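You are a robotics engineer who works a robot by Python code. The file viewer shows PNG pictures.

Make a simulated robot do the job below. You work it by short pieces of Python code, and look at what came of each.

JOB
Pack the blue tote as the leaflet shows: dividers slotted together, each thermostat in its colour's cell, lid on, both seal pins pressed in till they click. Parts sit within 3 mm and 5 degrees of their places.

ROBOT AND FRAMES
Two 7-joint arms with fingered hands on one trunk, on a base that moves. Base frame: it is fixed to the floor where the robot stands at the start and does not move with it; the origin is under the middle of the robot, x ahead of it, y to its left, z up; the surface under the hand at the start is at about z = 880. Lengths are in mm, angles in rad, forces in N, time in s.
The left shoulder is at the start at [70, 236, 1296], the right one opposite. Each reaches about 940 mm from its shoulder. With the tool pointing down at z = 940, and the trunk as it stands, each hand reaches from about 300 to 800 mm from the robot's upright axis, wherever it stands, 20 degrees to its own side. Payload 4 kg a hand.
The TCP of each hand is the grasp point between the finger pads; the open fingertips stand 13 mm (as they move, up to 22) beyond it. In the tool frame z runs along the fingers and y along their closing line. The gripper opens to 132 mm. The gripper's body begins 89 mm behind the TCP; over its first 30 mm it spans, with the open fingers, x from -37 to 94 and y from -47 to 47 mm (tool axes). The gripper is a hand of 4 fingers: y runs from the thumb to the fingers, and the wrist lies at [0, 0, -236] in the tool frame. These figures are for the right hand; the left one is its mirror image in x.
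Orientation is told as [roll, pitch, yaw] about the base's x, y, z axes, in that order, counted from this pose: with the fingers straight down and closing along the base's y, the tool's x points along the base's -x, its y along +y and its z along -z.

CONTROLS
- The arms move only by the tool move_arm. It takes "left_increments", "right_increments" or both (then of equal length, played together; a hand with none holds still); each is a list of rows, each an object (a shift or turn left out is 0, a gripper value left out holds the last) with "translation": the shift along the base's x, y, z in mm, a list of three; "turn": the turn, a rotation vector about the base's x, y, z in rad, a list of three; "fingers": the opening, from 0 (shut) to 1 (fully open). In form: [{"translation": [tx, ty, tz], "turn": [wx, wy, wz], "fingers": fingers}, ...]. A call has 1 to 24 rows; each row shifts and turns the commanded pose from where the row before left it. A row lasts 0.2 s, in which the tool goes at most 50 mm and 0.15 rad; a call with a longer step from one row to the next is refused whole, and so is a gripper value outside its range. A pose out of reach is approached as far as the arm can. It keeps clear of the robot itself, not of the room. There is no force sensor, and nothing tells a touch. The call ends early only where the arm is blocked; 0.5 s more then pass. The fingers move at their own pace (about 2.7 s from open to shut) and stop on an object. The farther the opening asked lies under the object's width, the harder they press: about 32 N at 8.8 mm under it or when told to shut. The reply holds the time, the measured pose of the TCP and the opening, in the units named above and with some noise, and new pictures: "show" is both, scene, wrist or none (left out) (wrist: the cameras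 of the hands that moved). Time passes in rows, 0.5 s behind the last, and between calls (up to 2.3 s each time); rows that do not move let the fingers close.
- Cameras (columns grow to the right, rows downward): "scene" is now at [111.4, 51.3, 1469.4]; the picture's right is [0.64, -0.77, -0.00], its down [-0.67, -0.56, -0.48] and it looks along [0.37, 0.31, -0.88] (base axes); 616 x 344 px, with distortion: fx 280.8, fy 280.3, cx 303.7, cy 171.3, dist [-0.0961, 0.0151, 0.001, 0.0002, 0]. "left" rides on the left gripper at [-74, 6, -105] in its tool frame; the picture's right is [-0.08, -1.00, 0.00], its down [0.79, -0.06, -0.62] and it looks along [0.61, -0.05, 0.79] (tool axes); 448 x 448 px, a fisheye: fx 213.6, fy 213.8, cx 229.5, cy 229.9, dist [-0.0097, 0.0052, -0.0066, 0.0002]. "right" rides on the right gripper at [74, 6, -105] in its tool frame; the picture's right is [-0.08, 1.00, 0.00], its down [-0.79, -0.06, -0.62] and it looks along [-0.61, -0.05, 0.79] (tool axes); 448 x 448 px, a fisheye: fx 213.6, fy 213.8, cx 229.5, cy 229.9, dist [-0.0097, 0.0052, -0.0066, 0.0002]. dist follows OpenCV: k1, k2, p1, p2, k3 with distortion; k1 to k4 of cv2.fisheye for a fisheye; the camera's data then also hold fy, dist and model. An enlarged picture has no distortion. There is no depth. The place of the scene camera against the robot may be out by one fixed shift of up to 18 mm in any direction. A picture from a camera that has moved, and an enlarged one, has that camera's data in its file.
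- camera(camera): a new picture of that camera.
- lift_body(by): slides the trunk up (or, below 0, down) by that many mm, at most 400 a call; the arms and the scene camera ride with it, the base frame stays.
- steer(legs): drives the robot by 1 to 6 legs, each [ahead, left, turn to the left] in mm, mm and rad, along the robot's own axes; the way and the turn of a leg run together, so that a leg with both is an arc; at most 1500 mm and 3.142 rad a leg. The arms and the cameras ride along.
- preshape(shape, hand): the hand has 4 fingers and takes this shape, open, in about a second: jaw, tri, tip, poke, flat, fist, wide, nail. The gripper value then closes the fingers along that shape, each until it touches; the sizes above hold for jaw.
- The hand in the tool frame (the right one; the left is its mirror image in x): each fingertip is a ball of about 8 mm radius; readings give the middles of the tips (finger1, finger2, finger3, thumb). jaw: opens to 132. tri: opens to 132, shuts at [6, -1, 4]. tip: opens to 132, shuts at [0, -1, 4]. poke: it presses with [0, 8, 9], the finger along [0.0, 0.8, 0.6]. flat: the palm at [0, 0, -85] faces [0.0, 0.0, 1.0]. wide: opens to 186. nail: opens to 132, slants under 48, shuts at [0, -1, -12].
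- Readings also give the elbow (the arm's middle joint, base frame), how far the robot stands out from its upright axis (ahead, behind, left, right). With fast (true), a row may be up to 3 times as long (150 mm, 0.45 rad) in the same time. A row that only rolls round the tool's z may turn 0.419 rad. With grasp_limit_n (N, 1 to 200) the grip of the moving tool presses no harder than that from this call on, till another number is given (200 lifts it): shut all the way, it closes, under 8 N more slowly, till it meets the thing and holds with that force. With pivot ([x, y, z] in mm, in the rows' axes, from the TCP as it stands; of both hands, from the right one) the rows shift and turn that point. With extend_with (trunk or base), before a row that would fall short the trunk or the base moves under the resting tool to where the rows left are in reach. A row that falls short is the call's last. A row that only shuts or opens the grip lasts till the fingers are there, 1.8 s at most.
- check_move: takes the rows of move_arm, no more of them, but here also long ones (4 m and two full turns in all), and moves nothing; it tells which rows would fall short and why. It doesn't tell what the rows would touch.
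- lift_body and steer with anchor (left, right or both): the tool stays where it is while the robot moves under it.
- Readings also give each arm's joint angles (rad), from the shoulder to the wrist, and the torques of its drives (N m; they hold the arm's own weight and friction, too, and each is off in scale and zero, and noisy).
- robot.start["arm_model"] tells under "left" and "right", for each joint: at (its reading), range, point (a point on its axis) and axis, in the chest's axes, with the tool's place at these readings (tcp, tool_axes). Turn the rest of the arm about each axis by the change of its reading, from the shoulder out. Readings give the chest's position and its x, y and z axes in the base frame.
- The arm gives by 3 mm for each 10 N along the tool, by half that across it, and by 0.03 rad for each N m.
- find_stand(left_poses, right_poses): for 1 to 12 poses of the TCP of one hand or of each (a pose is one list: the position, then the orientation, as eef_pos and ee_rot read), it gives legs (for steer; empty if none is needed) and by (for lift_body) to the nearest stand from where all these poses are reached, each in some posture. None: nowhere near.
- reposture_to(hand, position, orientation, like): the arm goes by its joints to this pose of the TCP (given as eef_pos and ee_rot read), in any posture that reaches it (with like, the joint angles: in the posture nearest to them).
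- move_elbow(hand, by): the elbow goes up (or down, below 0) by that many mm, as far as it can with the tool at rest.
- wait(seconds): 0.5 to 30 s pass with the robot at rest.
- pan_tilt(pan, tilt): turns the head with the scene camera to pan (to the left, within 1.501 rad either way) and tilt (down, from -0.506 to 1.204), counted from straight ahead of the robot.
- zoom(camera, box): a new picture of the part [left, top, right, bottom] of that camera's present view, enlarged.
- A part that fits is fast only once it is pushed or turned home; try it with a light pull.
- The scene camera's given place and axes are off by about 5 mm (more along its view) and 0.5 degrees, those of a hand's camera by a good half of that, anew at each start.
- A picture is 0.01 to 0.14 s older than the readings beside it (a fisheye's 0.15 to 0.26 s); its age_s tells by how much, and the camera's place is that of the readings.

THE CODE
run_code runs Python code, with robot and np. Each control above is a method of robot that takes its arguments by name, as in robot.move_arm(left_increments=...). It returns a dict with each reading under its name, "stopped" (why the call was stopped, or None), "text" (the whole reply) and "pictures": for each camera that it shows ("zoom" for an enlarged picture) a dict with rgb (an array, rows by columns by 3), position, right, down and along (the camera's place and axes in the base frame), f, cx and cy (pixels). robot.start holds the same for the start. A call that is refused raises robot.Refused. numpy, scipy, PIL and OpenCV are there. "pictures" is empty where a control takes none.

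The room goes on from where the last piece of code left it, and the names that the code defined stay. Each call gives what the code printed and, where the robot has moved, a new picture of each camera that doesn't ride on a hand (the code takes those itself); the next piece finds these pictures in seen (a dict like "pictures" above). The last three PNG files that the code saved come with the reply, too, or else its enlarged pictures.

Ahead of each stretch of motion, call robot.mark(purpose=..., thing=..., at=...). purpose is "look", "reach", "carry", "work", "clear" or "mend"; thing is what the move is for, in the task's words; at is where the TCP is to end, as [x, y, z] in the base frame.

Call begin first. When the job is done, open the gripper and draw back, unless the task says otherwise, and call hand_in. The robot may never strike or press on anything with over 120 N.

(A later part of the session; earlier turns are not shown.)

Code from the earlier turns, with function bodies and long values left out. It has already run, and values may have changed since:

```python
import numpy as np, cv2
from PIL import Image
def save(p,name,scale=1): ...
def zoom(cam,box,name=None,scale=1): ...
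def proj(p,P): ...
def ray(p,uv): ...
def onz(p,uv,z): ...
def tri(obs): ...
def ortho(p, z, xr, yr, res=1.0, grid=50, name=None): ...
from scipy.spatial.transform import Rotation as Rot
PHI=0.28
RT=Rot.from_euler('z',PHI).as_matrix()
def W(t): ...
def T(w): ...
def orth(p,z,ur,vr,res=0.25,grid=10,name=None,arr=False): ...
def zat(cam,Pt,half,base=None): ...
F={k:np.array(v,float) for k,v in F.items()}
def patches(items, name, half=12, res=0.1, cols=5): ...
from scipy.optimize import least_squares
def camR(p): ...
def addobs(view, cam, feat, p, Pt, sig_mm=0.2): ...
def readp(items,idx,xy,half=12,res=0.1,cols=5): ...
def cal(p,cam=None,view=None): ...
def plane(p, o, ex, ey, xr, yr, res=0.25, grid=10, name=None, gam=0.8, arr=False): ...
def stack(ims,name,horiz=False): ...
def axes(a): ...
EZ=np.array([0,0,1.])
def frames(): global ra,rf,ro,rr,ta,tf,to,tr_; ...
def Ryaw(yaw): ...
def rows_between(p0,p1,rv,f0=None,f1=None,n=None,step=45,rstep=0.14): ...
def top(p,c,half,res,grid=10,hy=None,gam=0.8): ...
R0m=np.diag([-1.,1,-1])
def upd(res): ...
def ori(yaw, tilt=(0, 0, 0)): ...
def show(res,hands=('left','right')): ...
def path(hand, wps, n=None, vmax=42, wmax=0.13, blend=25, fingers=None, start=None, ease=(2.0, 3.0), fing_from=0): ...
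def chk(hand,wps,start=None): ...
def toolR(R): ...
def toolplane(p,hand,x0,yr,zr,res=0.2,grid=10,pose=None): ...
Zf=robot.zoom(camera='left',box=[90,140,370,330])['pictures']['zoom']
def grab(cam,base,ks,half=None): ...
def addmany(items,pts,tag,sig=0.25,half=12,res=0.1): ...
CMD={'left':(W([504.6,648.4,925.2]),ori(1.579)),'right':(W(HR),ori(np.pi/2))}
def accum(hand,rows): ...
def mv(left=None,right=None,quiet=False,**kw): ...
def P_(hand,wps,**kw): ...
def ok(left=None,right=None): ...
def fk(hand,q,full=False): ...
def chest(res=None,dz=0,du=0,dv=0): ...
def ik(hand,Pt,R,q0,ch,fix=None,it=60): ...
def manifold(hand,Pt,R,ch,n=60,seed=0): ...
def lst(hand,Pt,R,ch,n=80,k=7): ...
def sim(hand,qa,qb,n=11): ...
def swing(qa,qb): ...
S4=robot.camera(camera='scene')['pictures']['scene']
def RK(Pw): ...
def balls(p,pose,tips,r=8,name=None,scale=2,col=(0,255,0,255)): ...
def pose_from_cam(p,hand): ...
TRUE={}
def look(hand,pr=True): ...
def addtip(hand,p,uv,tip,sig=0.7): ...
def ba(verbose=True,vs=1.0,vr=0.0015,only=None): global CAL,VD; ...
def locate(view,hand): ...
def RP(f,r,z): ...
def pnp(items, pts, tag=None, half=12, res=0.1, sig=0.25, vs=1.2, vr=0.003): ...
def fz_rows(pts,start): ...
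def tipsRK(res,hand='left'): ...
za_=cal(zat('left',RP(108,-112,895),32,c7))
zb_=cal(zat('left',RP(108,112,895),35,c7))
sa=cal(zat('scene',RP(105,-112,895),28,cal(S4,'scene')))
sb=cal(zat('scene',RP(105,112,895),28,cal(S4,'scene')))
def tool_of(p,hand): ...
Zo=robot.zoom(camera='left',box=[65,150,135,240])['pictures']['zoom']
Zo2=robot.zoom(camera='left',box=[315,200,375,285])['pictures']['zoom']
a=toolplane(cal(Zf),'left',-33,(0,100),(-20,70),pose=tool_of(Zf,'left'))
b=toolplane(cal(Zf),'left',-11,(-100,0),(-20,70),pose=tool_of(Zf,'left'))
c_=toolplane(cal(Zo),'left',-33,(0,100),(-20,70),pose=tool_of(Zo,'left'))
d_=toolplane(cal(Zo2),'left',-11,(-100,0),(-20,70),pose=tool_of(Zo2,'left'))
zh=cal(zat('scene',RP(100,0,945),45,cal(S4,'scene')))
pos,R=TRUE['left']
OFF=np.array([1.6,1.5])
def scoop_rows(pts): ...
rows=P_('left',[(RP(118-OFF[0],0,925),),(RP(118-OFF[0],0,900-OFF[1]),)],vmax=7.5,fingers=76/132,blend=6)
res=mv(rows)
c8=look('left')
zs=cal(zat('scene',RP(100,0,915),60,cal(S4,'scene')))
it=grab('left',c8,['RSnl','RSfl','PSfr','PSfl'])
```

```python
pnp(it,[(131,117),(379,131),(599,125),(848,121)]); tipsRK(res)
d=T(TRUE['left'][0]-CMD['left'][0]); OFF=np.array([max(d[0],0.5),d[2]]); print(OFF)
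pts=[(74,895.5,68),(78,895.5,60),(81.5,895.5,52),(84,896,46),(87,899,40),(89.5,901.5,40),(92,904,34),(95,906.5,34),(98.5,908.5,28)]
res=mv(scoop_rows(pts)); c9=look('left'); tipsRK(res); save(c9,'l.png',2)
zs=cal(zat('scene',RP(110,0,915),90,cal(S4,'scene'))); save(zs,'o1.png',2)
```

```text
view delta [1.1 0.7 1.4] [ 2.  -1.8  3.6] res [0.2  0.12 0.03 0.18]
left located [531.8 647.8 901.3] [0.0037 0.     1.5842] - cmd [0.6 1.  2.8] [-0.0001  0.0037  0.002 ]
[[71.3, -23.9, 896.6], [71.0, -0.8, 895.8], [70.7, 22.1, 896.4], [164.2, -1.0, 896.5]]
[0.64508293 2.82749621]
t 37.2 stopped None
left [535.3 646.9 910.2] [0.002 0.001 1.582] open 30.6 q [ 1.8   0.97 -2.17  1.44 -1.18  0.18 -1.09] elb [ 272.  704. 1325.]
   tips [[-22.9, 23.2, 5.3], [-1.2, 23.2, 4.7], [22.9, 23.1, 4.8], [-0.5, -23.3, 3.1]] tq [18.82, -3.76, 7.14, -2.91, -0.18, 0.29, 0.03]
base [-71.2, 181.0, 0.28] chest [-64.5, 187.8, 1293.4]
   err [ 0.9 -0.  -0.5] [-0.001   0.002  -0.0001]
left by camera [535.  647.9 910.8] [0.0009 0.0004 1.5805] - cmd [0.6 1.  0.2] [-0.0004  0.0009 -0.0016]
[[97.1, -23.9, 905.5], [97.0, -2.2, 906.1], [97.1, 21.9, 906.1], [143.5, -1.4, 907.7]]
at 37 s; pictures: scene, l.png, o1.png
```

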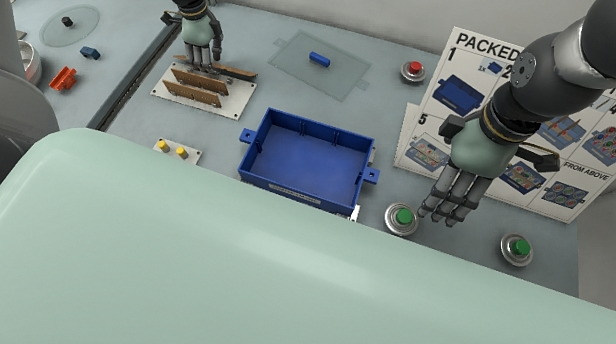

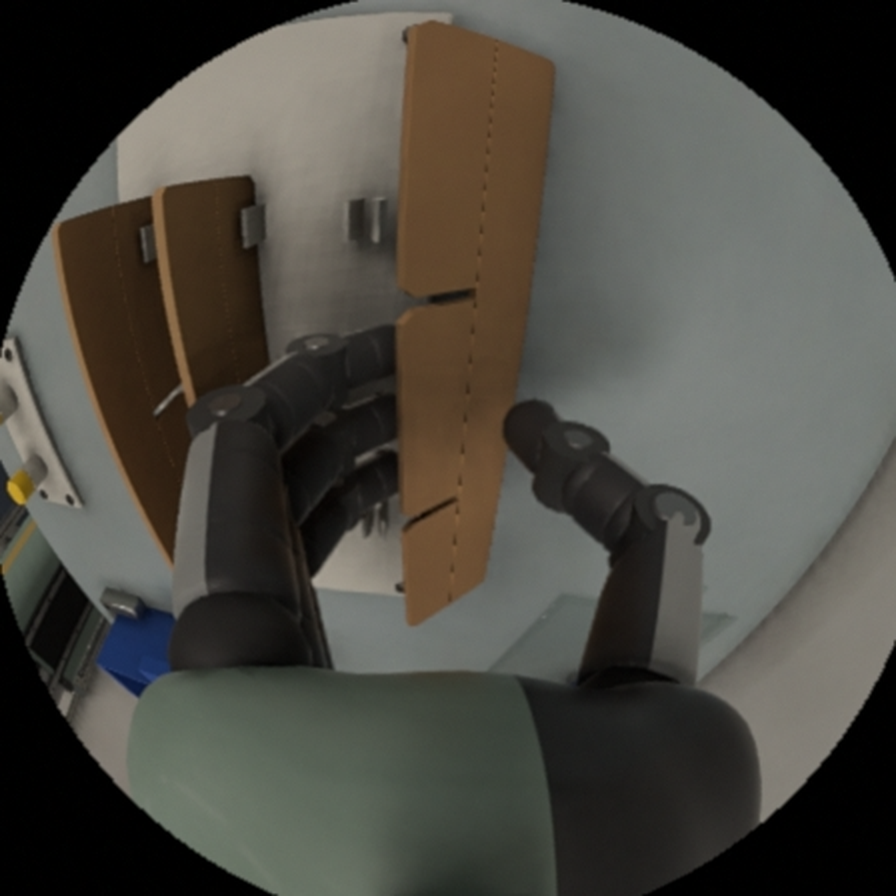

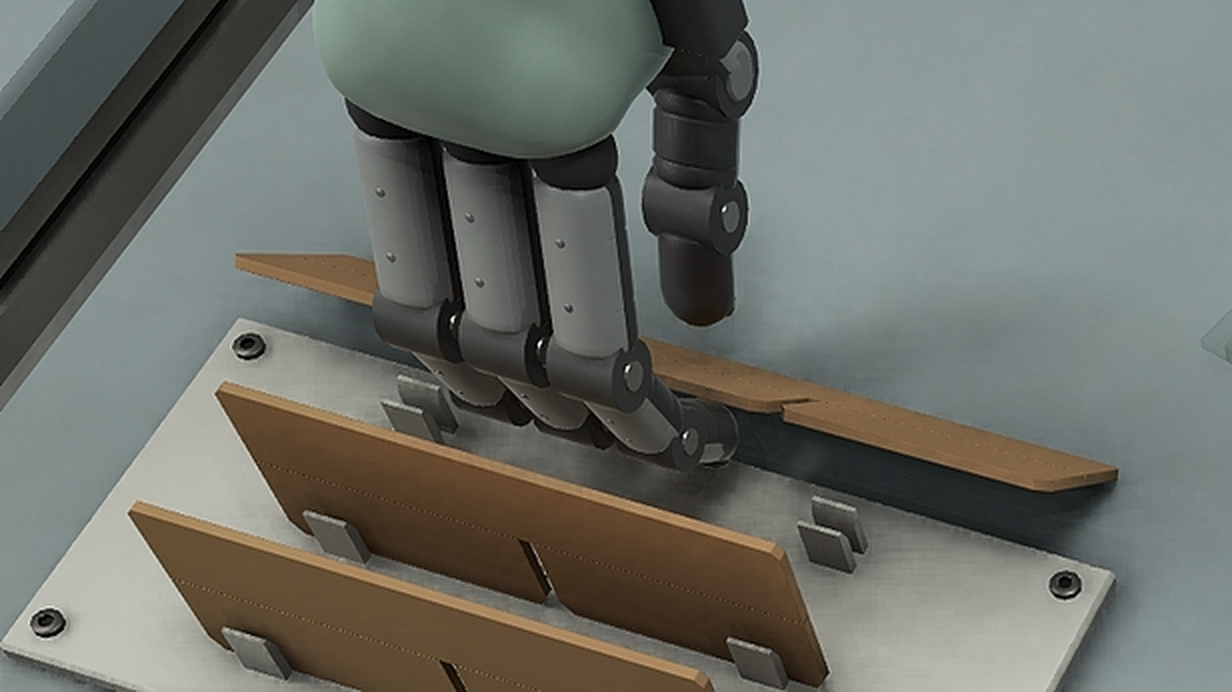

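```python
zb_=cal(zat('left',RP(118,112,895),35,c9)); sb=cal(zat('scene',RP(118,112,897),28,cal(S4,'scene')))
zm=cal(zat('left',RP(118,0,905),40,c9))
stack([stack([Image.fromarray(zm['rgb']),Image.fromarray(zb_['rgb'])],'t.png',True),Image.fromarray(sb['rgb'])],'o1.png')
```

```text
at 37 s; pictures: t.png, o1.png
```

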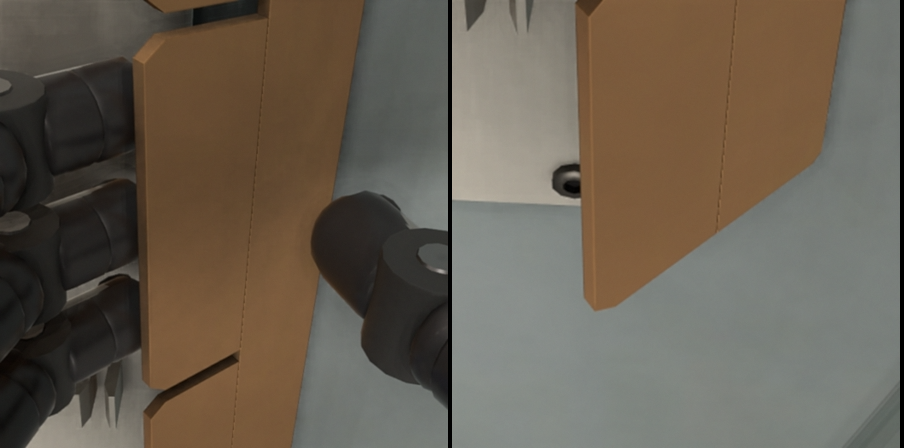

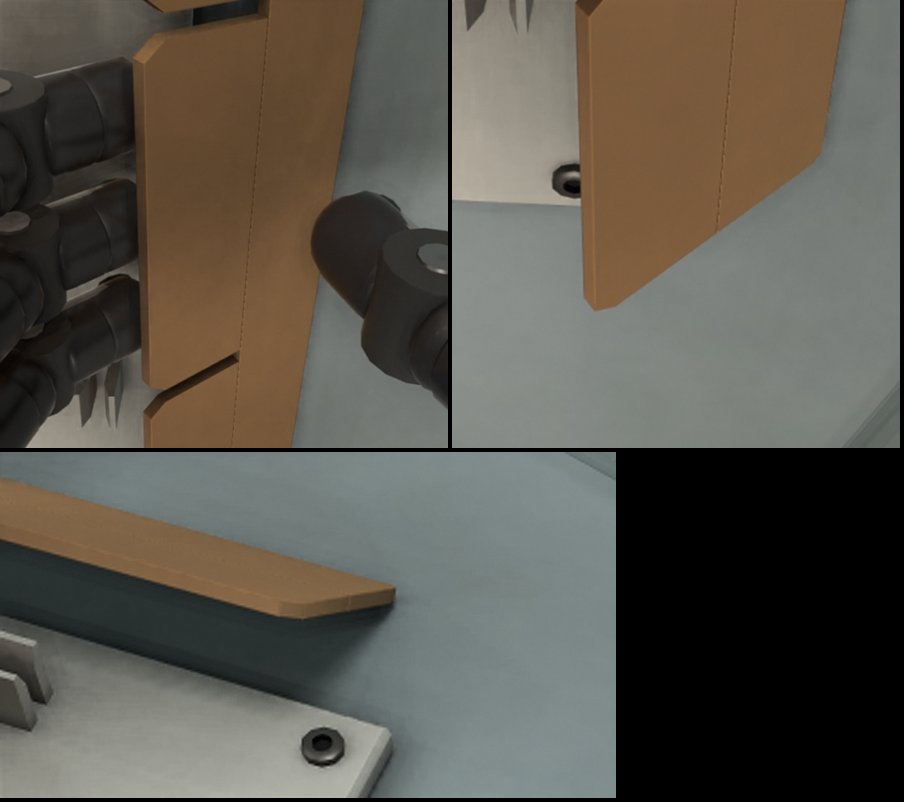

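```python
for nm,a,b in [('notched R',(sb,(280,602-452)),(zb_,(596-452,310))),('bottom R',(sb,(394,587-452)),(zb_,(821-452,155))),('mid R',(sb,(350,597-452)),(zb_,(717-452,231)))]:
    X,e=tri([a,b]); print(nm,RK(X),e)
print('RSfr scene',RK(onz(sb,(323,743-452),886.6)),'left',RK(onz(zb_,(573-452,186),886.6)),RK(W(F['RSfr'])))
```

```text
notched R [106.  113.8 913.9] [0.95 0.95]
bottom R [143.6 115.4 880.9] [0.54 0.54]
mid R [125.2 116.6 896.9] [0.87 0.87]
RSfr scene [100.  120.7 886.6] left [ 98.5 119.7 886.6] [100.3 120.4 886.6]
at 37 s; pictures: none, as the robot has not moved
```

```python
rows=[{'translation':W(-rf*1.0).tolist(),'fingers':22/132},{'translation':W(-rf*1.0).tolist(),'fingers':15/132},{'translation':W(-rf*1.0).tolist(),'fingers':8/132},{},{}]
res=mv(rows,grasp_limit_n=5); c10=look('left'); tipsRK(res); save(c10,'l.png',2)
zb_=cal(zat('left',RP(120,112,900),38,c10)); sb=cal(zat('scene',RP(120,112,900),30,cal(S4,'scene')))
zm=cal(zat('left',RP(118,0,905),40,c10))
stack([stack([Image.fromarray(zm['rgb']),Image.fromarray(zb_['rgb'])],'o1.png',True),Image.fromarray(sb['rgb'])],'o1.png')
```

```text
t 38.9 stopped None
left [530.7 647.6 910.4] [0.002 0.001 1.582] open 12.5 q [ 1.81  0.98 -2.17  1.46 -1.18  0.17 -1.09] elb [ 268.  709. 1326.]
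   tips [[-22.6, 13.5, 4.9], [0.7, 12.6, 5.4], [23.3, 12.5, 4.5], [-0.4, -16.3, 3.2]] tq [17.96, -3.8, 7.59, -2.45, -0.14, 0.24, 0.12]
base [-71.2, 181.0, 0.28] chest [-64.5, 187.8, 1293.4]
   err [-0.7  0.7 -0.3] [-0.001   0.002  -0.0001]
left by camera [533.1 647.6 911.6] [0.0034 0.0012 1.5826] - cmd [1.7 0.7 0.9] [-0.0012  0.0034  0.0004]
[[104.9, -23.3, 906.7], [105.8, 0.0, 906.2], [105.9, 22.6, 907.1], [134.7, -1.1, 908.3]]
at 39 s; pictures: scene, l.png, o1.png
```

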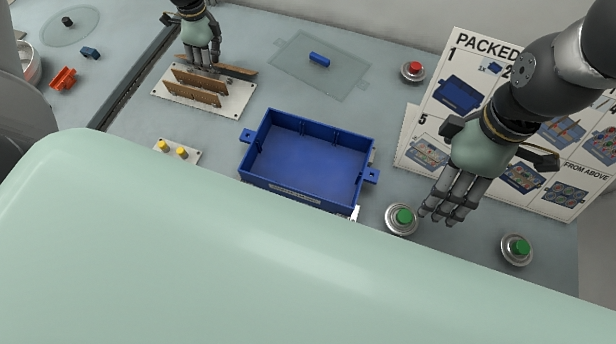

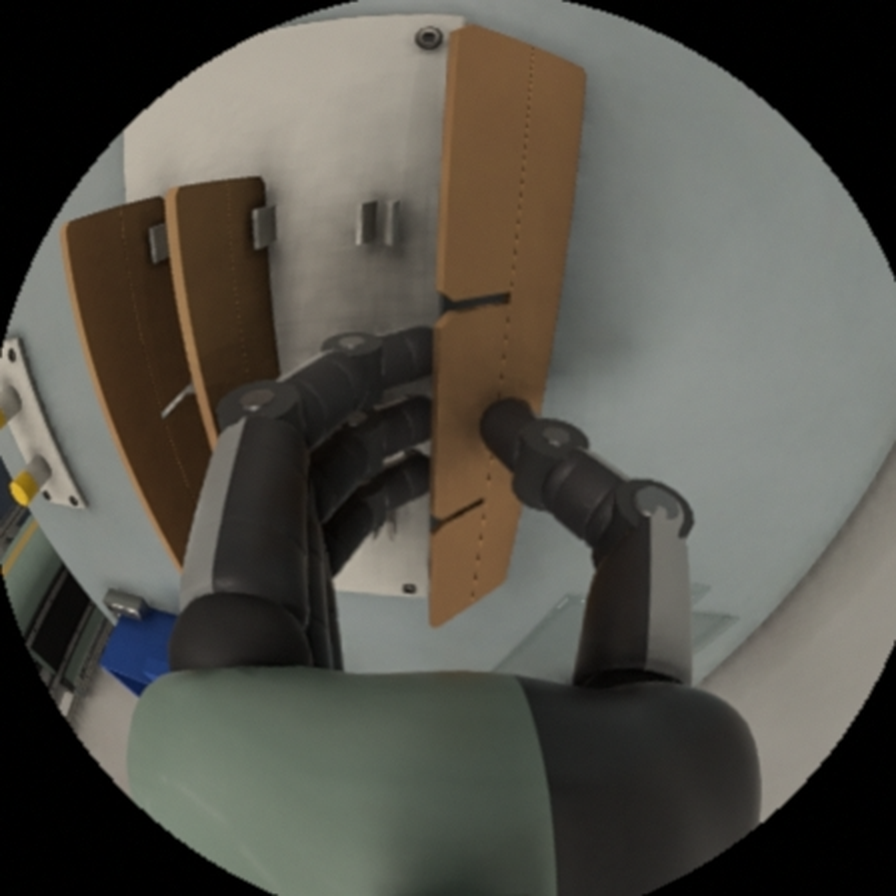

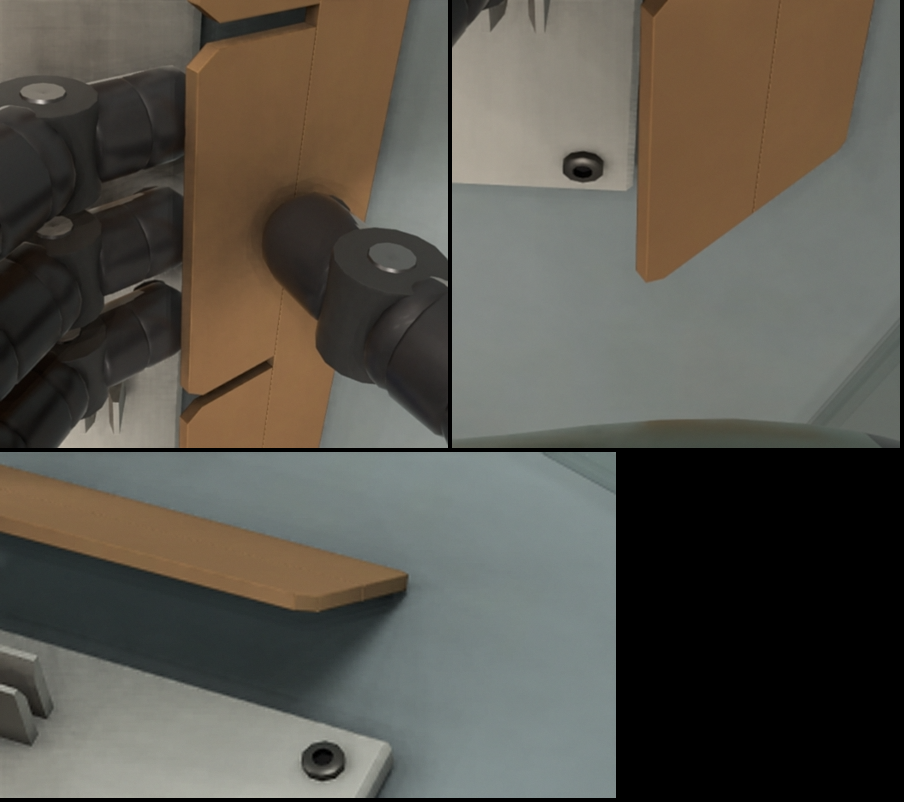

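```python
for nm,a,b in [('notched R',(sb,(294,596-452)),(zb_,(648-452,281))),('bottom R',(sb,(406,573-452)),(zb_,(846-452,143))),('mid R',(sb,(363,587-452)),(zb_,(753-452,212)))]:
    X,e=tri([a,b]); print(nm,RK(X),e)
print('RSfr scene',RK(onz(sb,(323,757-452),886.6)),'left',RK(onz(zb_,(583-452,171),886.6)),RK(W(F['RSfr'])))
zt=cal(zat('left',RP(120,0,908),20,c10))
balls(zt,TRUE['left'],res['left_fingertips'],name='o1.png')
```

```text
notched R [114.2 113.8 913.2] [1.02 1.02]
bottom R [152.4 114.8 881.3] [0.96 0.96]
mid R [133.5 116.4 896.9] [0.88 0.88]
RSfr scene [100.  120.6 886.6] left [100.8 121.9 886.6] [100.3 120.4 886.6]
at 39 s; pictures: o1.png
```

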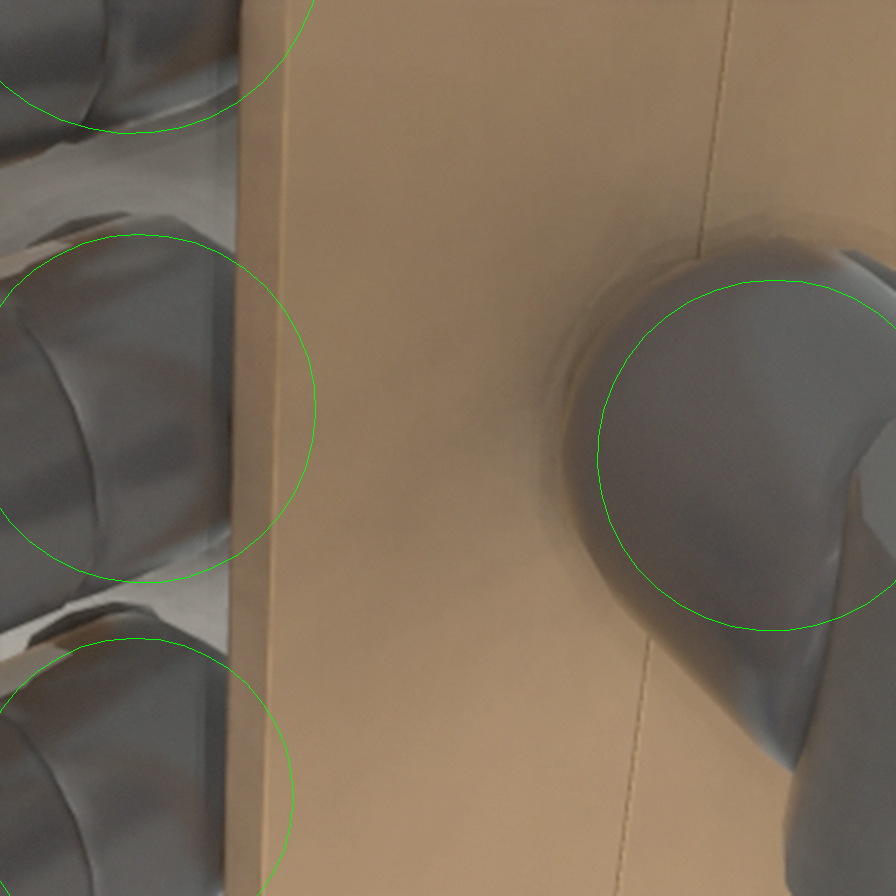

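```python
rows=[{'translation':W(rf*0.0+EZ*0.3).tolist(),'fingers':0}]+[{'translation':W(rf*0.9+EZ*1.2).tolist()} for i in range(9)]+[{}]
res=mv(rows,grasp_limit_n=5); c10=look('left'); tipsRK(res); save(c10,'l.png',2)
zb_=cal(zat('left',RP(130,112,903),38,c10)); sb=cal(zat('scene',RP(130,112,903),32,cal(S4,'scene')))
zm=cal(zat('left',RP(128,0,915),35,c10))
stack([stack([Image.fromarray(zm['rgb']),Image.fromarray(zb_['rgb'])],'o1.png',True),Image.fromarray(sb['rgb'])],'o1.png')
```

```text
t 41.4 stopped None
left [540.8 646.9 922.3] [0.002 0.001 1.582] open 4.9 q [ 1.82  0.96 -2.17  1.42 -1.2   0.2  -1.1 ] elb [ 275.  705. 1330.]
   tips [[-23.1, 8.0, 4.8], [0.1, 8.1, 5.0], [23.3, 7.8, 4.2], [0.2, -9.7, 1.3]] tq [19.0, -4.4, 7.31, -2.71, -0.12, 0.16, 0.05]
base [-71.2, 181.0, 0.28] chest [-64.4, 187.9, 1293.4]
   err [ 1.4 -0.   0.5] [-0.001   0.002  -0.0001]
left by camera [542.  647.  922.7] [0.002  0.0002 1.5796] - cmd [2.5 0.  0.9] [-0.0002  0.002  -0.0025]
[[119.3, -23.1, 917.9], [119.2, 0.1, 917.7], [119.4, 23.3, 918.5], [137.0, 0.2, 921.4]]
at 41 s; pictures: scene, l.png, o1.png
```

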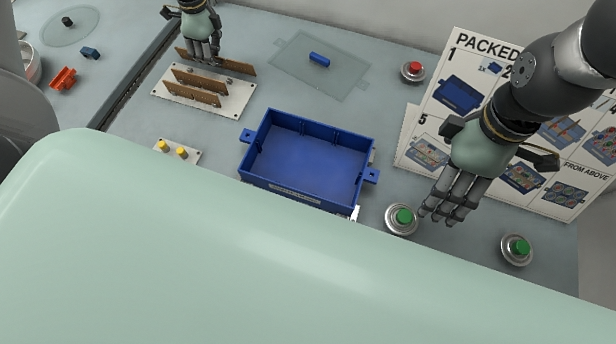

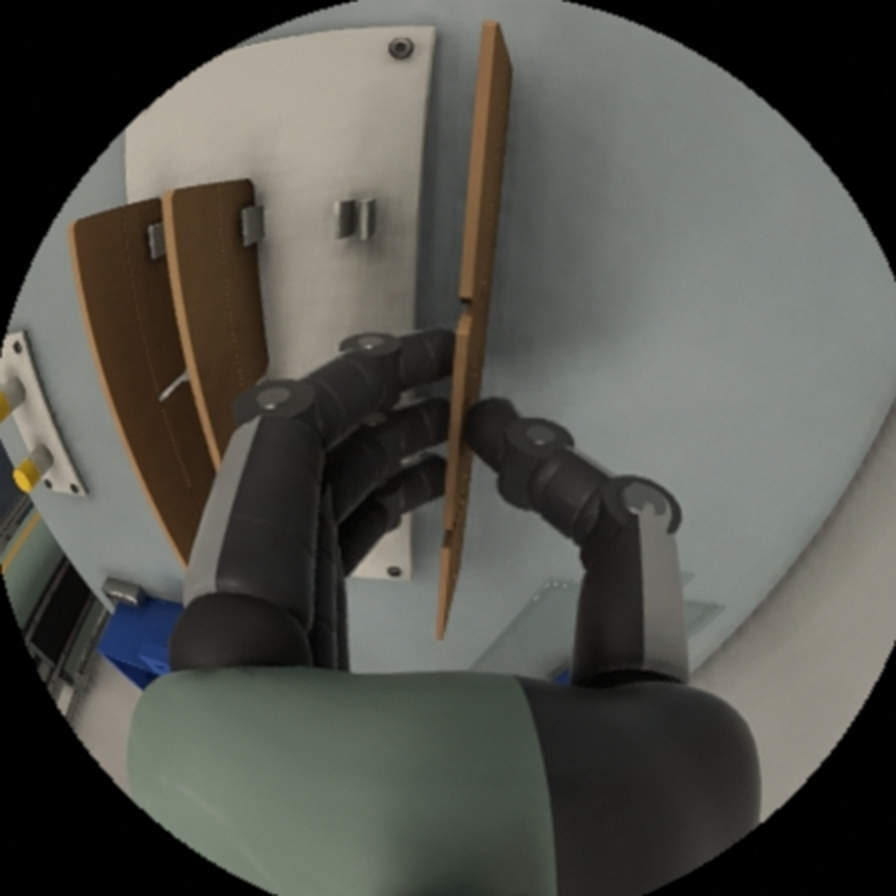

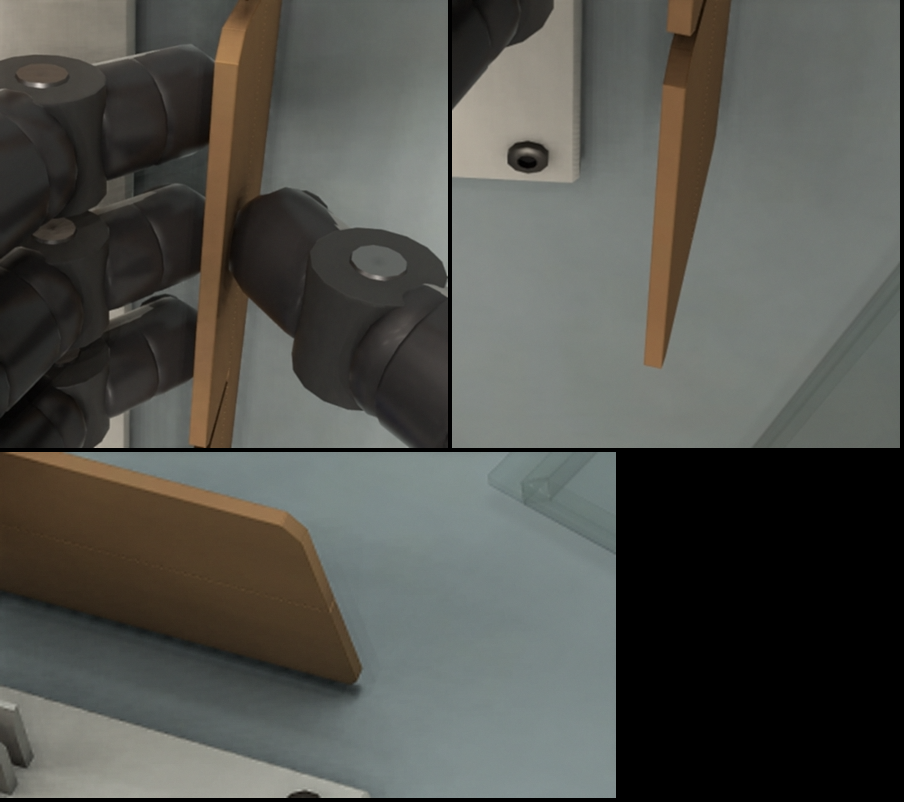

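```python
za_=cal(zat('left',RP(130,-100,905),25,c10)); sa=cal(zat('scene',RP(130,-112,903),32,cal(S4,'scene')))
it=grab('left',c10,['RSfl','RSfr','RSnl']); patches(it,'p.png')
stack([Image.fromarray(za_['rgb']),Image.fromarray(sa['rgb'])],'o1.png',True)
```

```text
at 41 s; pictures: p.png, o1.png
```

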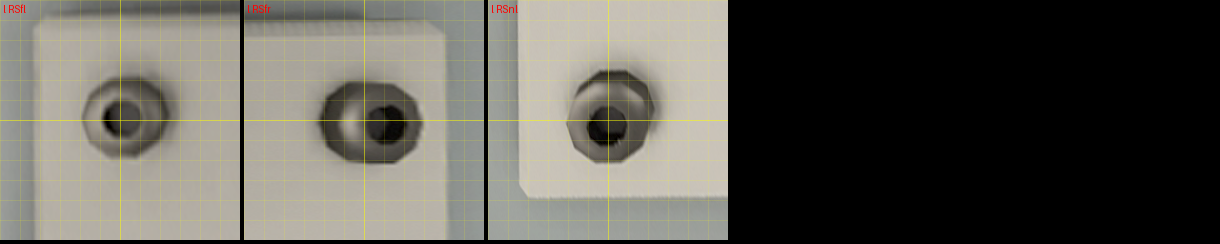

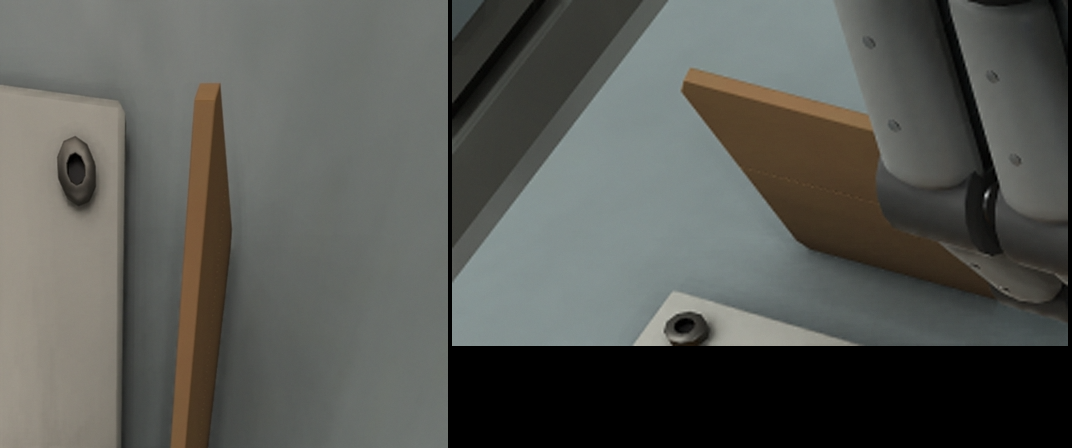

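```python
vw=pnp(it,[(122,118),(387,125),(608,126)]); tipsRK(res)
def fitplate(obs,x0,fitL=False,sig=None):
    # plate frame: a (along, to the right), b (up), n (away); x = pos of bottom middle (table), rotvec
    def f(x):
        R=Rot.from_rotvec(x[3:6]).as_matrix()@np.stack([x0[1],EZ,np.cross(EZ,x0[1])],1); r=[]
        for p,uv,m in obs:
            m=np.array(m,float)
            if fitL and abs(m[0])>60: m[0]+=np.sign(m[0])*x[6]
            P=W(x[:3]+R@m); d=ray(p,uv); q=P-p['position']; r.append(q-d*(q@d))
        r.append([x[6]*0.01]); return np.concatenate(r)
    s=least_squares(f,np.r_[x0[0],0,0,0,0]); x=s.x
    R=Rot.from_rotvec(x[3:6]).as_matrix()@np.stack([x0[1],EZ,np.cross(EZ,x0[1])],1)
    print('res',np.linalg.norm(s.fun[:-1].reshape(-1,3),axis=1).round(2),'dL',x[6].round(2))
    return x[:3],R
A_=cal(za_,view=vw); B_=cal(zb_,view=vw)
obs=[(A_,(195,100),(-113,50,-1.5)),(A_,(213,100),(-113,50,1.5)),(A_,(199,84),(-116,46,-1.5)),(A_,(220,84),(-116,46,1.5)),(A_,(232,228),(-116,2,1.5)),
(B_,(193,365),(113,50,-1.5)),(B_,(211,367),(113,50,1.5)),(B_,(264,140),(113.5,0,1.5)),
(sb,(280,73),(113,50,-1.5)),(sb,(287,60),(113,50,1.5)),(sb,(352,232),(113.5,0,-1.5)),(sa,(234,80),(-113,50,-1.5)),(sa,(231,91),(-116,46,-1.5)),(sa,(358,249),(-113.5,0,-1.5))]
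pp,Rp=fitplate(obs,(RP(134,0,880),rr),True)
for m in [(-116,0,0),(116,0,0),(-116,50,0),(116,50,0)]: print(m,RK(W(pp+Rp@np.array(m))))
print('lean deg',np.degrees(np.arcsin(Rp[:,1]@rf)))
```

```text
view delta [-0.2  0.4 -1. ] [ 1.4 -0.2  2.1] res [0.09 0.08 0.03]
left located [542.  647.5 921.6] [ 0.0018 -0.0012  1.5817] - cmd [ 2.5  0.5 -0.2] [ 0.0011  0.0018 -0.0004]
[[119.3, -23.6, 916.8], [119.2, -0.4, 916.6], [119.5, 22.8, 917.4], [137.0, -0.3, 920.3]]
res [0.11 0.3  0.14 0.03 0.28 0.28 0.53 0.91 0.45 0.33 0.4  0.52 0.44 0.48] dL 0.64
(-116, 0, 0) [ 134.6 -115.6  878.6]
(116, 0, 0) [135.9 116.4 882.1]
(-116, 50, 0) [ 125.5 -116.3  927.7]
(116, 50, 0) [126.7 115.7 931.2]
lean deg -10.558035281349245
at 41 s; pictures: none, as the robot has not moved
```

```python
tgt=RP(134.5-2.0,0,911.5)
rows=[{'fingers':9/132,'translation':W(rf*1.0-EZ*1.0).tolist()}]
st=(CMD['left'][0]+W(rf*1.0-EZ*1.0),CMD['left'][1])
rows+=path('left',[(tgt,ori(ra+np.pi/2,-rr*0.14))],start=st,n=6,ease=(1,2))
if ok(rows):
    res=mv(rows); c11=look('left'); tipsRK(res)
    zm=cal(zat('left',RP(134,0,912),35,c11)); sb=cal(zat('scene',RP(130,60,903),60,cal(S4,'scene')))
    stack([Image.fromarray(zm['rgb']),Image.fromarray(sb['rgb'])],'o1.png',True)
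```

```text
t 43.2 stopped None
left [549.1 648.3 912.5] [0.145 0.005 1.585] open 9.1 q [ 1.75  0.79 -2.21  1.16 -1.28  0.37 -1.2 ] elb [ 315.  660. 1321.]
   tips [[-23.4, 11.8, 4.6], [-0.4, 11.7, 4.8], [22.7, 12.1, 5.2], [0.1, -13.9, 4.4]] tq [21.13, -2.72, 5.85, -3.48, -0.44, 0.25, 0.04]
base [-71.2, 181.0, 0.28] chest [-64.0, 187.8, 1293.4]
   err [1.9 1.3 1. ] [-0.0051  0.0049  0.0029]
left by camera [550.2 648.5 912.5] [0.1435 0.0054 1.5842] - cmd [3.  1.4 1. ] [-0.0055  0.0034  0.0021]
[[123.1, -24.8, 909.5], [123.2, -1.8, 909.4], [122.8, 21.4, 909.2], [148.6, -1.3, 906.1]]
at 43 s; pictures: scene, o1.png
```

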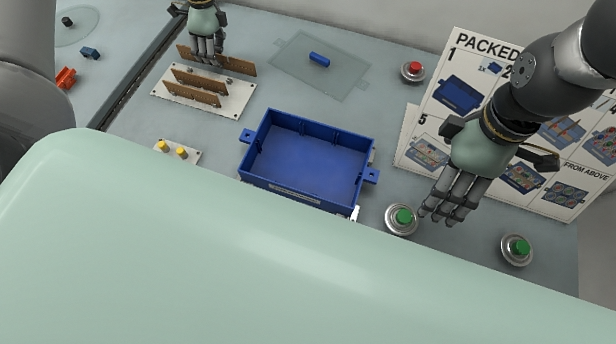

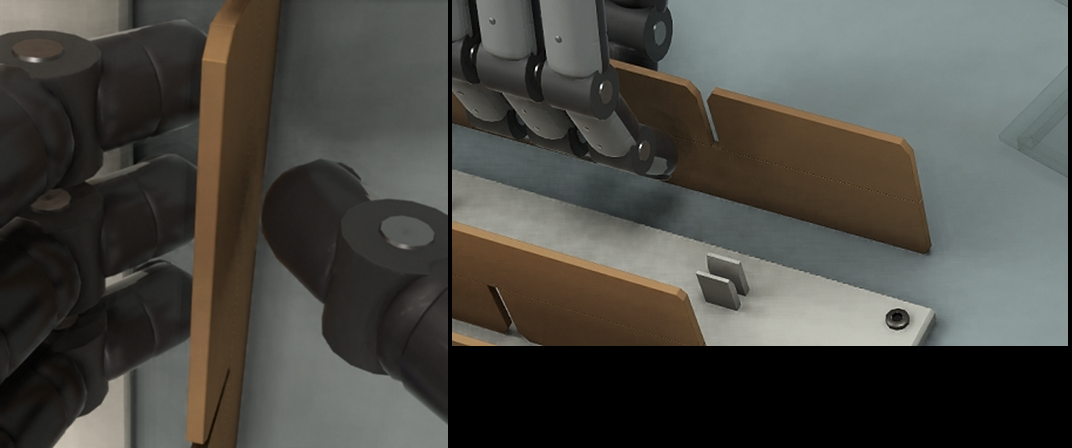

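```python
res=mv([{'fingers':0}],grasp_limit_n=3.5)
res=mv([{'translation':[0,0,1.5]},{'translation':[0,0,3]},{'translation':[0,0,3.5]}])
c12=look('left'); tipsRK(res); save(c12,'l.png',2)
za_=cal(zat('left',RP(134,-100,912),25,c12)); zb_=cal(zat('left',RP(134,112,912),42,c12))
sa=cal(zat('scene',RP(134,-112,912),32,cal(S4,'scene'))); sb=cal(zat('scene',RP(134,112,912),32,cal(S4,'scene')))
stack([stack([Image.fromarray(za_['rgb']),Image.fromarray(zb_['rgb'])],'o1.png',True),stack([Image.fromarray(sa['rgb']),Image.fromarray(sb['rgb'])],'o1.png',True)],'o1.png')
```

```text
t 44.3 stopped None
left [549.6 648.3 912.7] [0.144 0.005 1.585] open 0.0 q [ 1.75  0.79 -2.21  1.16 -1.28  0.37 -1.2 ] elb [ 315.  660. 1321.]
   tips [[-23.1, 8.7, 5.4], [-0.1, 7.1, 5.1], [23.6, 7.1, 4.6], [-0.6, -10.3, 3.6]] tq [19.84, -3.44, 5.82, -3.45, -0.35, 0.21, 0.06]
base [-71.2, 181.0, 0.28] chest [-64.1, 187.8, 1293.3]
   err [2.3 1.2 1.2] [-0.0051  0.0039  0.0029]
t 45.5 stopped None
left [549.3 648.  920.4] [0.144 0.005 1.585] open 0.0 q [ 1.77  0.79 -2.2   1.17 -1.3   0.37 -1.21] elb [ 313.  662. 1326.]
   tips [[-23.1, 8.7, 5.4], [-0.1, 7.1, 5.1], [23.6, 7.1, 4.6], [-0.6, -10.3, 3.6]] tq [19.68, -3.26, 6.01, -3.71, -0.39, 0.32, 0.09]
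base [-71.2, 181.0, 0.28] chest [-64.1, 187.8, 1293.3]
   err [2.1 1.  0.9] [-0.0051  0.0039  0.0029]
left by camera [548.7 647.4 920.4] [0.1417 0.0047 1.5841] - cmd [1.4 0.3 0.9] [-0.0047  0.0017  0.0019]
[[124.5, -23.4, 916.2], [126.2, -0.4, 916.3], [126.3, 23.3, 916.9], [143.6, -0.9, 915.4]]
at 45 s; pictures: scene, l.png, o1.png
```

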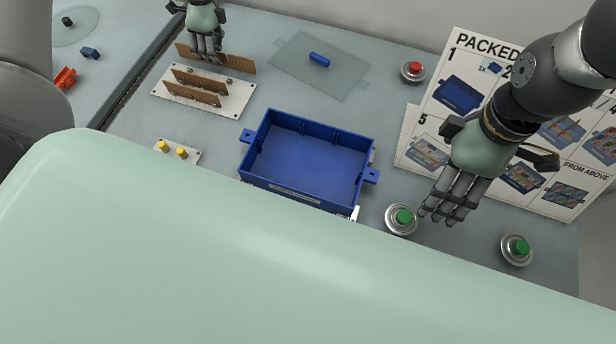

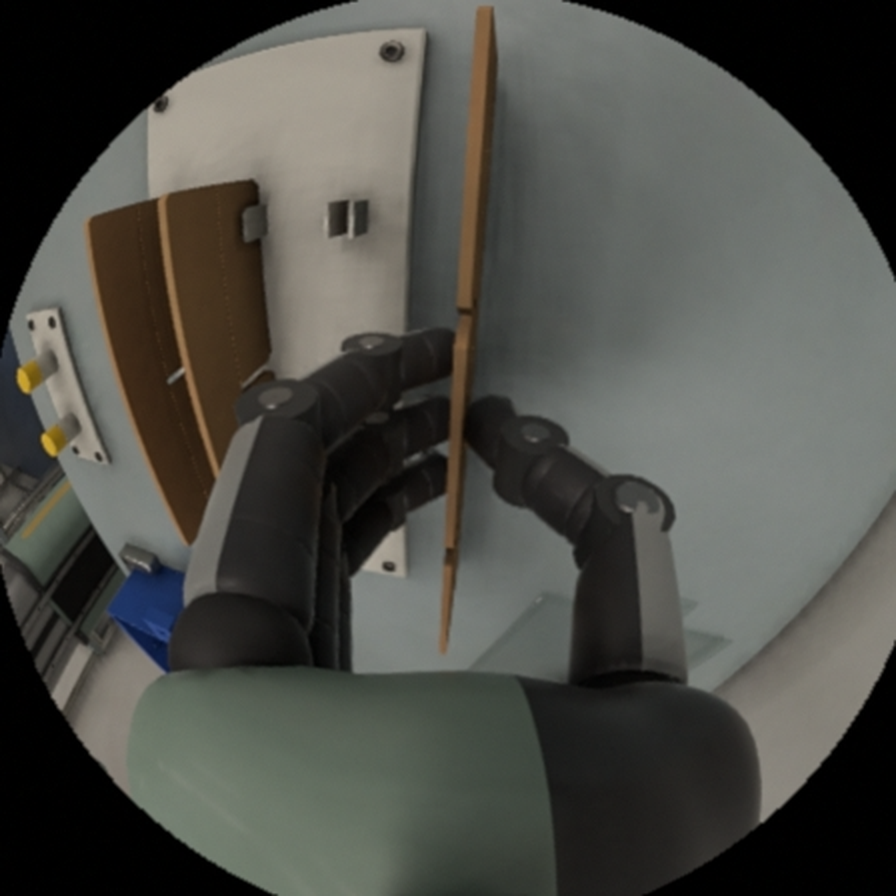

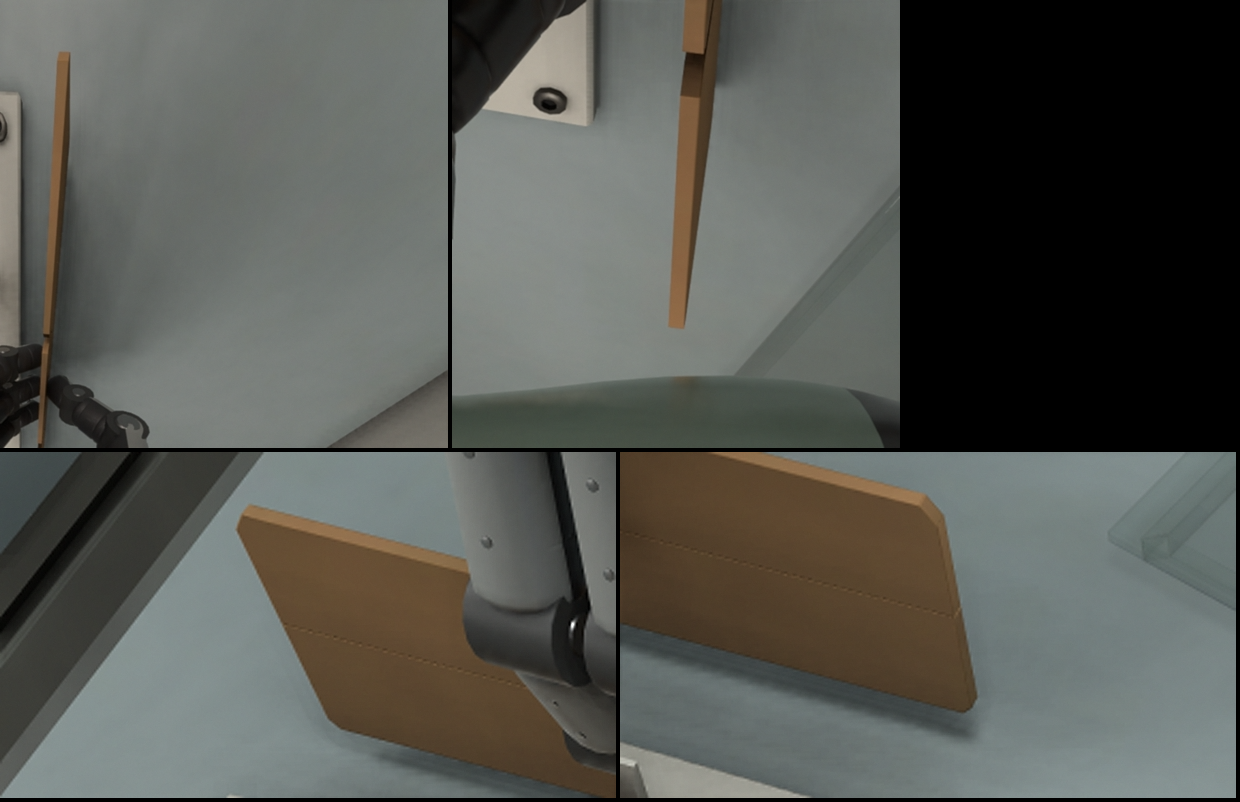

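```python
it=grab('left',c12,['RSfl','RSfr','RSnl']); patches(it,'p.png')
za_=cal(robot.zoom(camera='left',box=[228,20,262,70])['pictures']['zoom'],'left'); save(za_,'o1.png',2)
```

```text
at 45 s; pictures: p.png, o1.png
```

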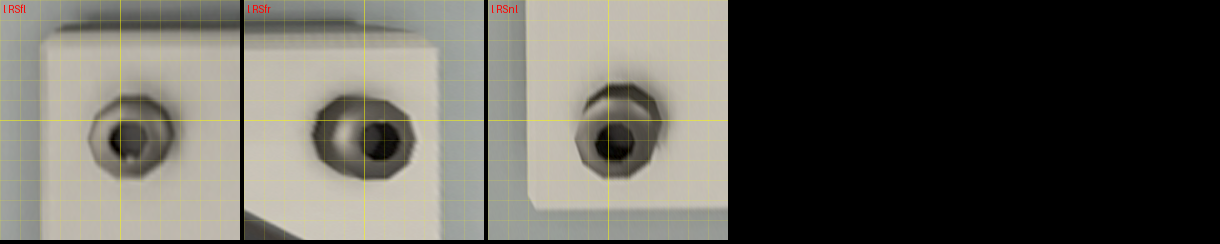

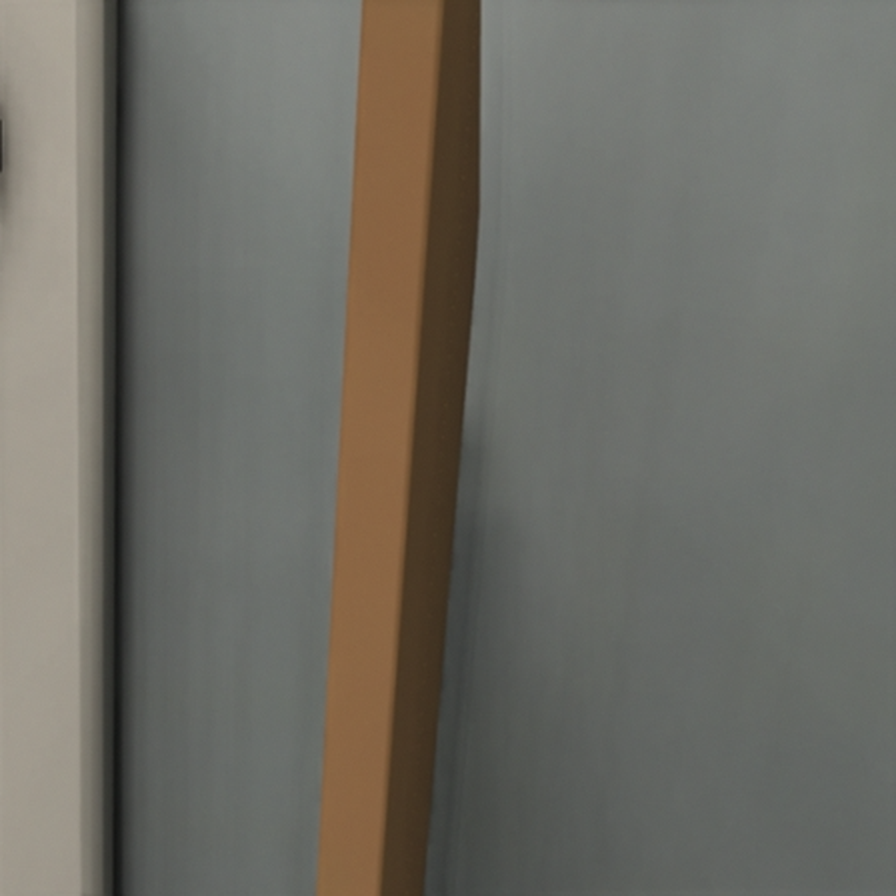

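```python
vw=pnp(it,[(129,140),(380,141),(615,142)])
def fitplate(obs,x0,wscene=0.5):
    B0=np.stack([x0[1],EZ,np.cross(EZ,x0[1])],1)
    def f(x):
        R=Rot.from_rotvec(x[3:6]).as_matrix()@B0; r=[]
        for o in obs:
            p,uv,m=o[:3]; P=W(x[:3]+R@np.array(m,float)); d=ray(p,uv); q=P-p['position']; w=wscene if p['cam']=='scene' else 1
            if len(o)>3:
                n=np.cross(d,W(R[:,o[3]])); n/=np.linalg.norm(n); r.append(w*n*(q@n))
            else: r.append(w*(q-d*(q@d)))
        return np.concatenate(r)
    s=least_squares(f,np.r_[x0[0],0,0,0]); x=s.x
    print('res',np.linalg.norm(s.fun.reshape(-1,3),axis=1).round(2))
    return x[:3],Rot.from_rotvec(x[3:6]).as_matrix()@B0
A_=cal(za_,view=vw); B_=cal(zb_,view=vw); h=lambda x,y:(x/2-.25,y/2-.25)
obs=[(A_,h(361,0),(0,50,-1.5),0),(A_,h(318,890),(0,50,-1.5),0),(A_,h(441,5),(0,50,1.5),0),(A_,h(382,890),(0,50,1.5),0),(A_,h(476,260),(0,0,1.5),0),(A_,h(424,890),(0,0,1.5),0),(A_,h(480,205),(-116,2,1.5)),
(B_,(217,327),(113,50,-1.5)),(B_,(232,328),(113,50,1.5)),(B_,(261,118),(113.5,0,1.5)),
(sa,(242,63),(-113,50,-1.5)),(sa,(237,78),(-116,46,-1.5)),(sa,(329,268),(-116,2,-1.5)),(sa,(341,277),(-113.5,0,-1.5)),(sb,(299,53),(113,50,-1.5)),(sb,(317,74),(116,46,-1.5)),(sb,(344,261),(113.5,0,-1.5))]
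pp,Rp=fitplate(obs,(RP(134,0,888),rr))
for m in [(-116,0,0),(116,0,0),(-116,50,0),(116,50,0)]: print(m,RK(W(pp+Rp@np.array(m))))
print('lean deg',np.degrees(np.arcsin(Rp[:,1]@rf)))
def ingrip(hand,pp,Rp):
    pos,R=TRUE[hand]; M=toolR(R); return M.T@(W(pp)-pos), M.T@RT@Rp
GP,GR=ingrip('left',pp,Rp); print(GP.round(2),GR.round(4))
def handfor(pt,Rt,GP,GR):
    # hand pose (table pos, Rotation) that puts the held thing's frame at pt,Rt (table frame)
    M=RT@Rt@GR.T; return T(W(pt)-M@GP),Rot.from_matrix(M@R0m)
```

```text
view delta [ 1.7  0.8 -0.2] [ 1.1 -1.4  0.4] res [0.11 0.02 0.05]
left located [550.5 648.2 920.1] [0.1403 0.0037 1.5844] - cmd [3.3 1.2 0.6] [-0.0037  0.0002  0.0023]
res [0.03 0.12 0.02 0.11 0.   0.05 0.6  0.13 0.14 0.72 0.16 0.19 0.24 0.35 0.39 0.35 0.53]
(-116, 0, 0) [ 132.4 -116.7  886.2]
(116, 0, 0) [138.  115.2 887.5]
(-116, 50, 0) [ 134.2 -117.   936.2]
(116, 50, 0) [139.8 114.9 937.5]
lean deg 2.027434378636582
[ 0.27 -4.09 32.99] [[ 0.9998 -0.0026 -0.0216]
 [-0.0212  0.1047 -0.9943]
 [-0.0049 -0.9945 -0.1046]]
at 45 s; pictures: none, as the robot has not moved
```

```python
t0=to*[1,1,0]; ZRIM=to[2]
Rlong=np.stack([tr_,EZ,tf],1)
hp,hR=handfor(t0+[0,0,ZRIM+6],Rlong,GP,GR); print(hp.round(1),(Rot.from_euler('z',-PHI)*hR).as_euler('xyz').round(4))
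hp=hp-[1.5,0.5,0.8]; cur=T(CMD['left'][0])
rows=P_('left',[([cur[0],cur[1],1005],),([hp[0],hp[1],1008],hR),(hp,)],vmax=36,blend=[35,20],ease=(3,4))
print(len(rows))
if ok(rows):
    robot.mark(purpose='carry',thing='long divider',at=W(hp-[0,0,65]).tolist())
    res=mv(rows); c13=look('left'); save(c13,'l.png',2)
    r13=look('right'); save(r13,'r.png',2)
```

```text
[347.9 314.8 983.9] [ 0.1049 -0.0026  1.5603]
16
t 49.7 stopped None
left [347.9 316.6 983.6] [ 0.109 -0.002  1.561] open 0.0 q [ 1.9   0.53 -1.95  2.27 -1.22  0.2   0.11] elb [ 357.  584. 1390.]
   tips [[-23.1, 8.7, 5.4], [-0.1, 7.1, 5.1], [23.1, 8.4, 5.9], [-0.6, -10.3, 3.6]] tq [15.93, -0.89, 6.95, -1.78, 0.01, 0.31, -0.03]
base [-71.2, 181.0, 0.28] chest [-65.2, 186.1, 1296.3]
   err [1.6 2.3 0.5] [-0.0006  0.0041  0.0007]
left by camera [348.4 317.6 984.2] [ 0.1076 -0.      1.5618] - cmd [2.  3.3 1.1] [-0.0026  0.0028  0.0015]
right by camera [ 345.4   72.5 1041.8] [0.0007 0.0013 1.5742] - cmd [ 0.4 -2.5  1.8] [-0.0013  0.0007  0.0034]
at 50 s; pictures: scene, l.png, r.png
```

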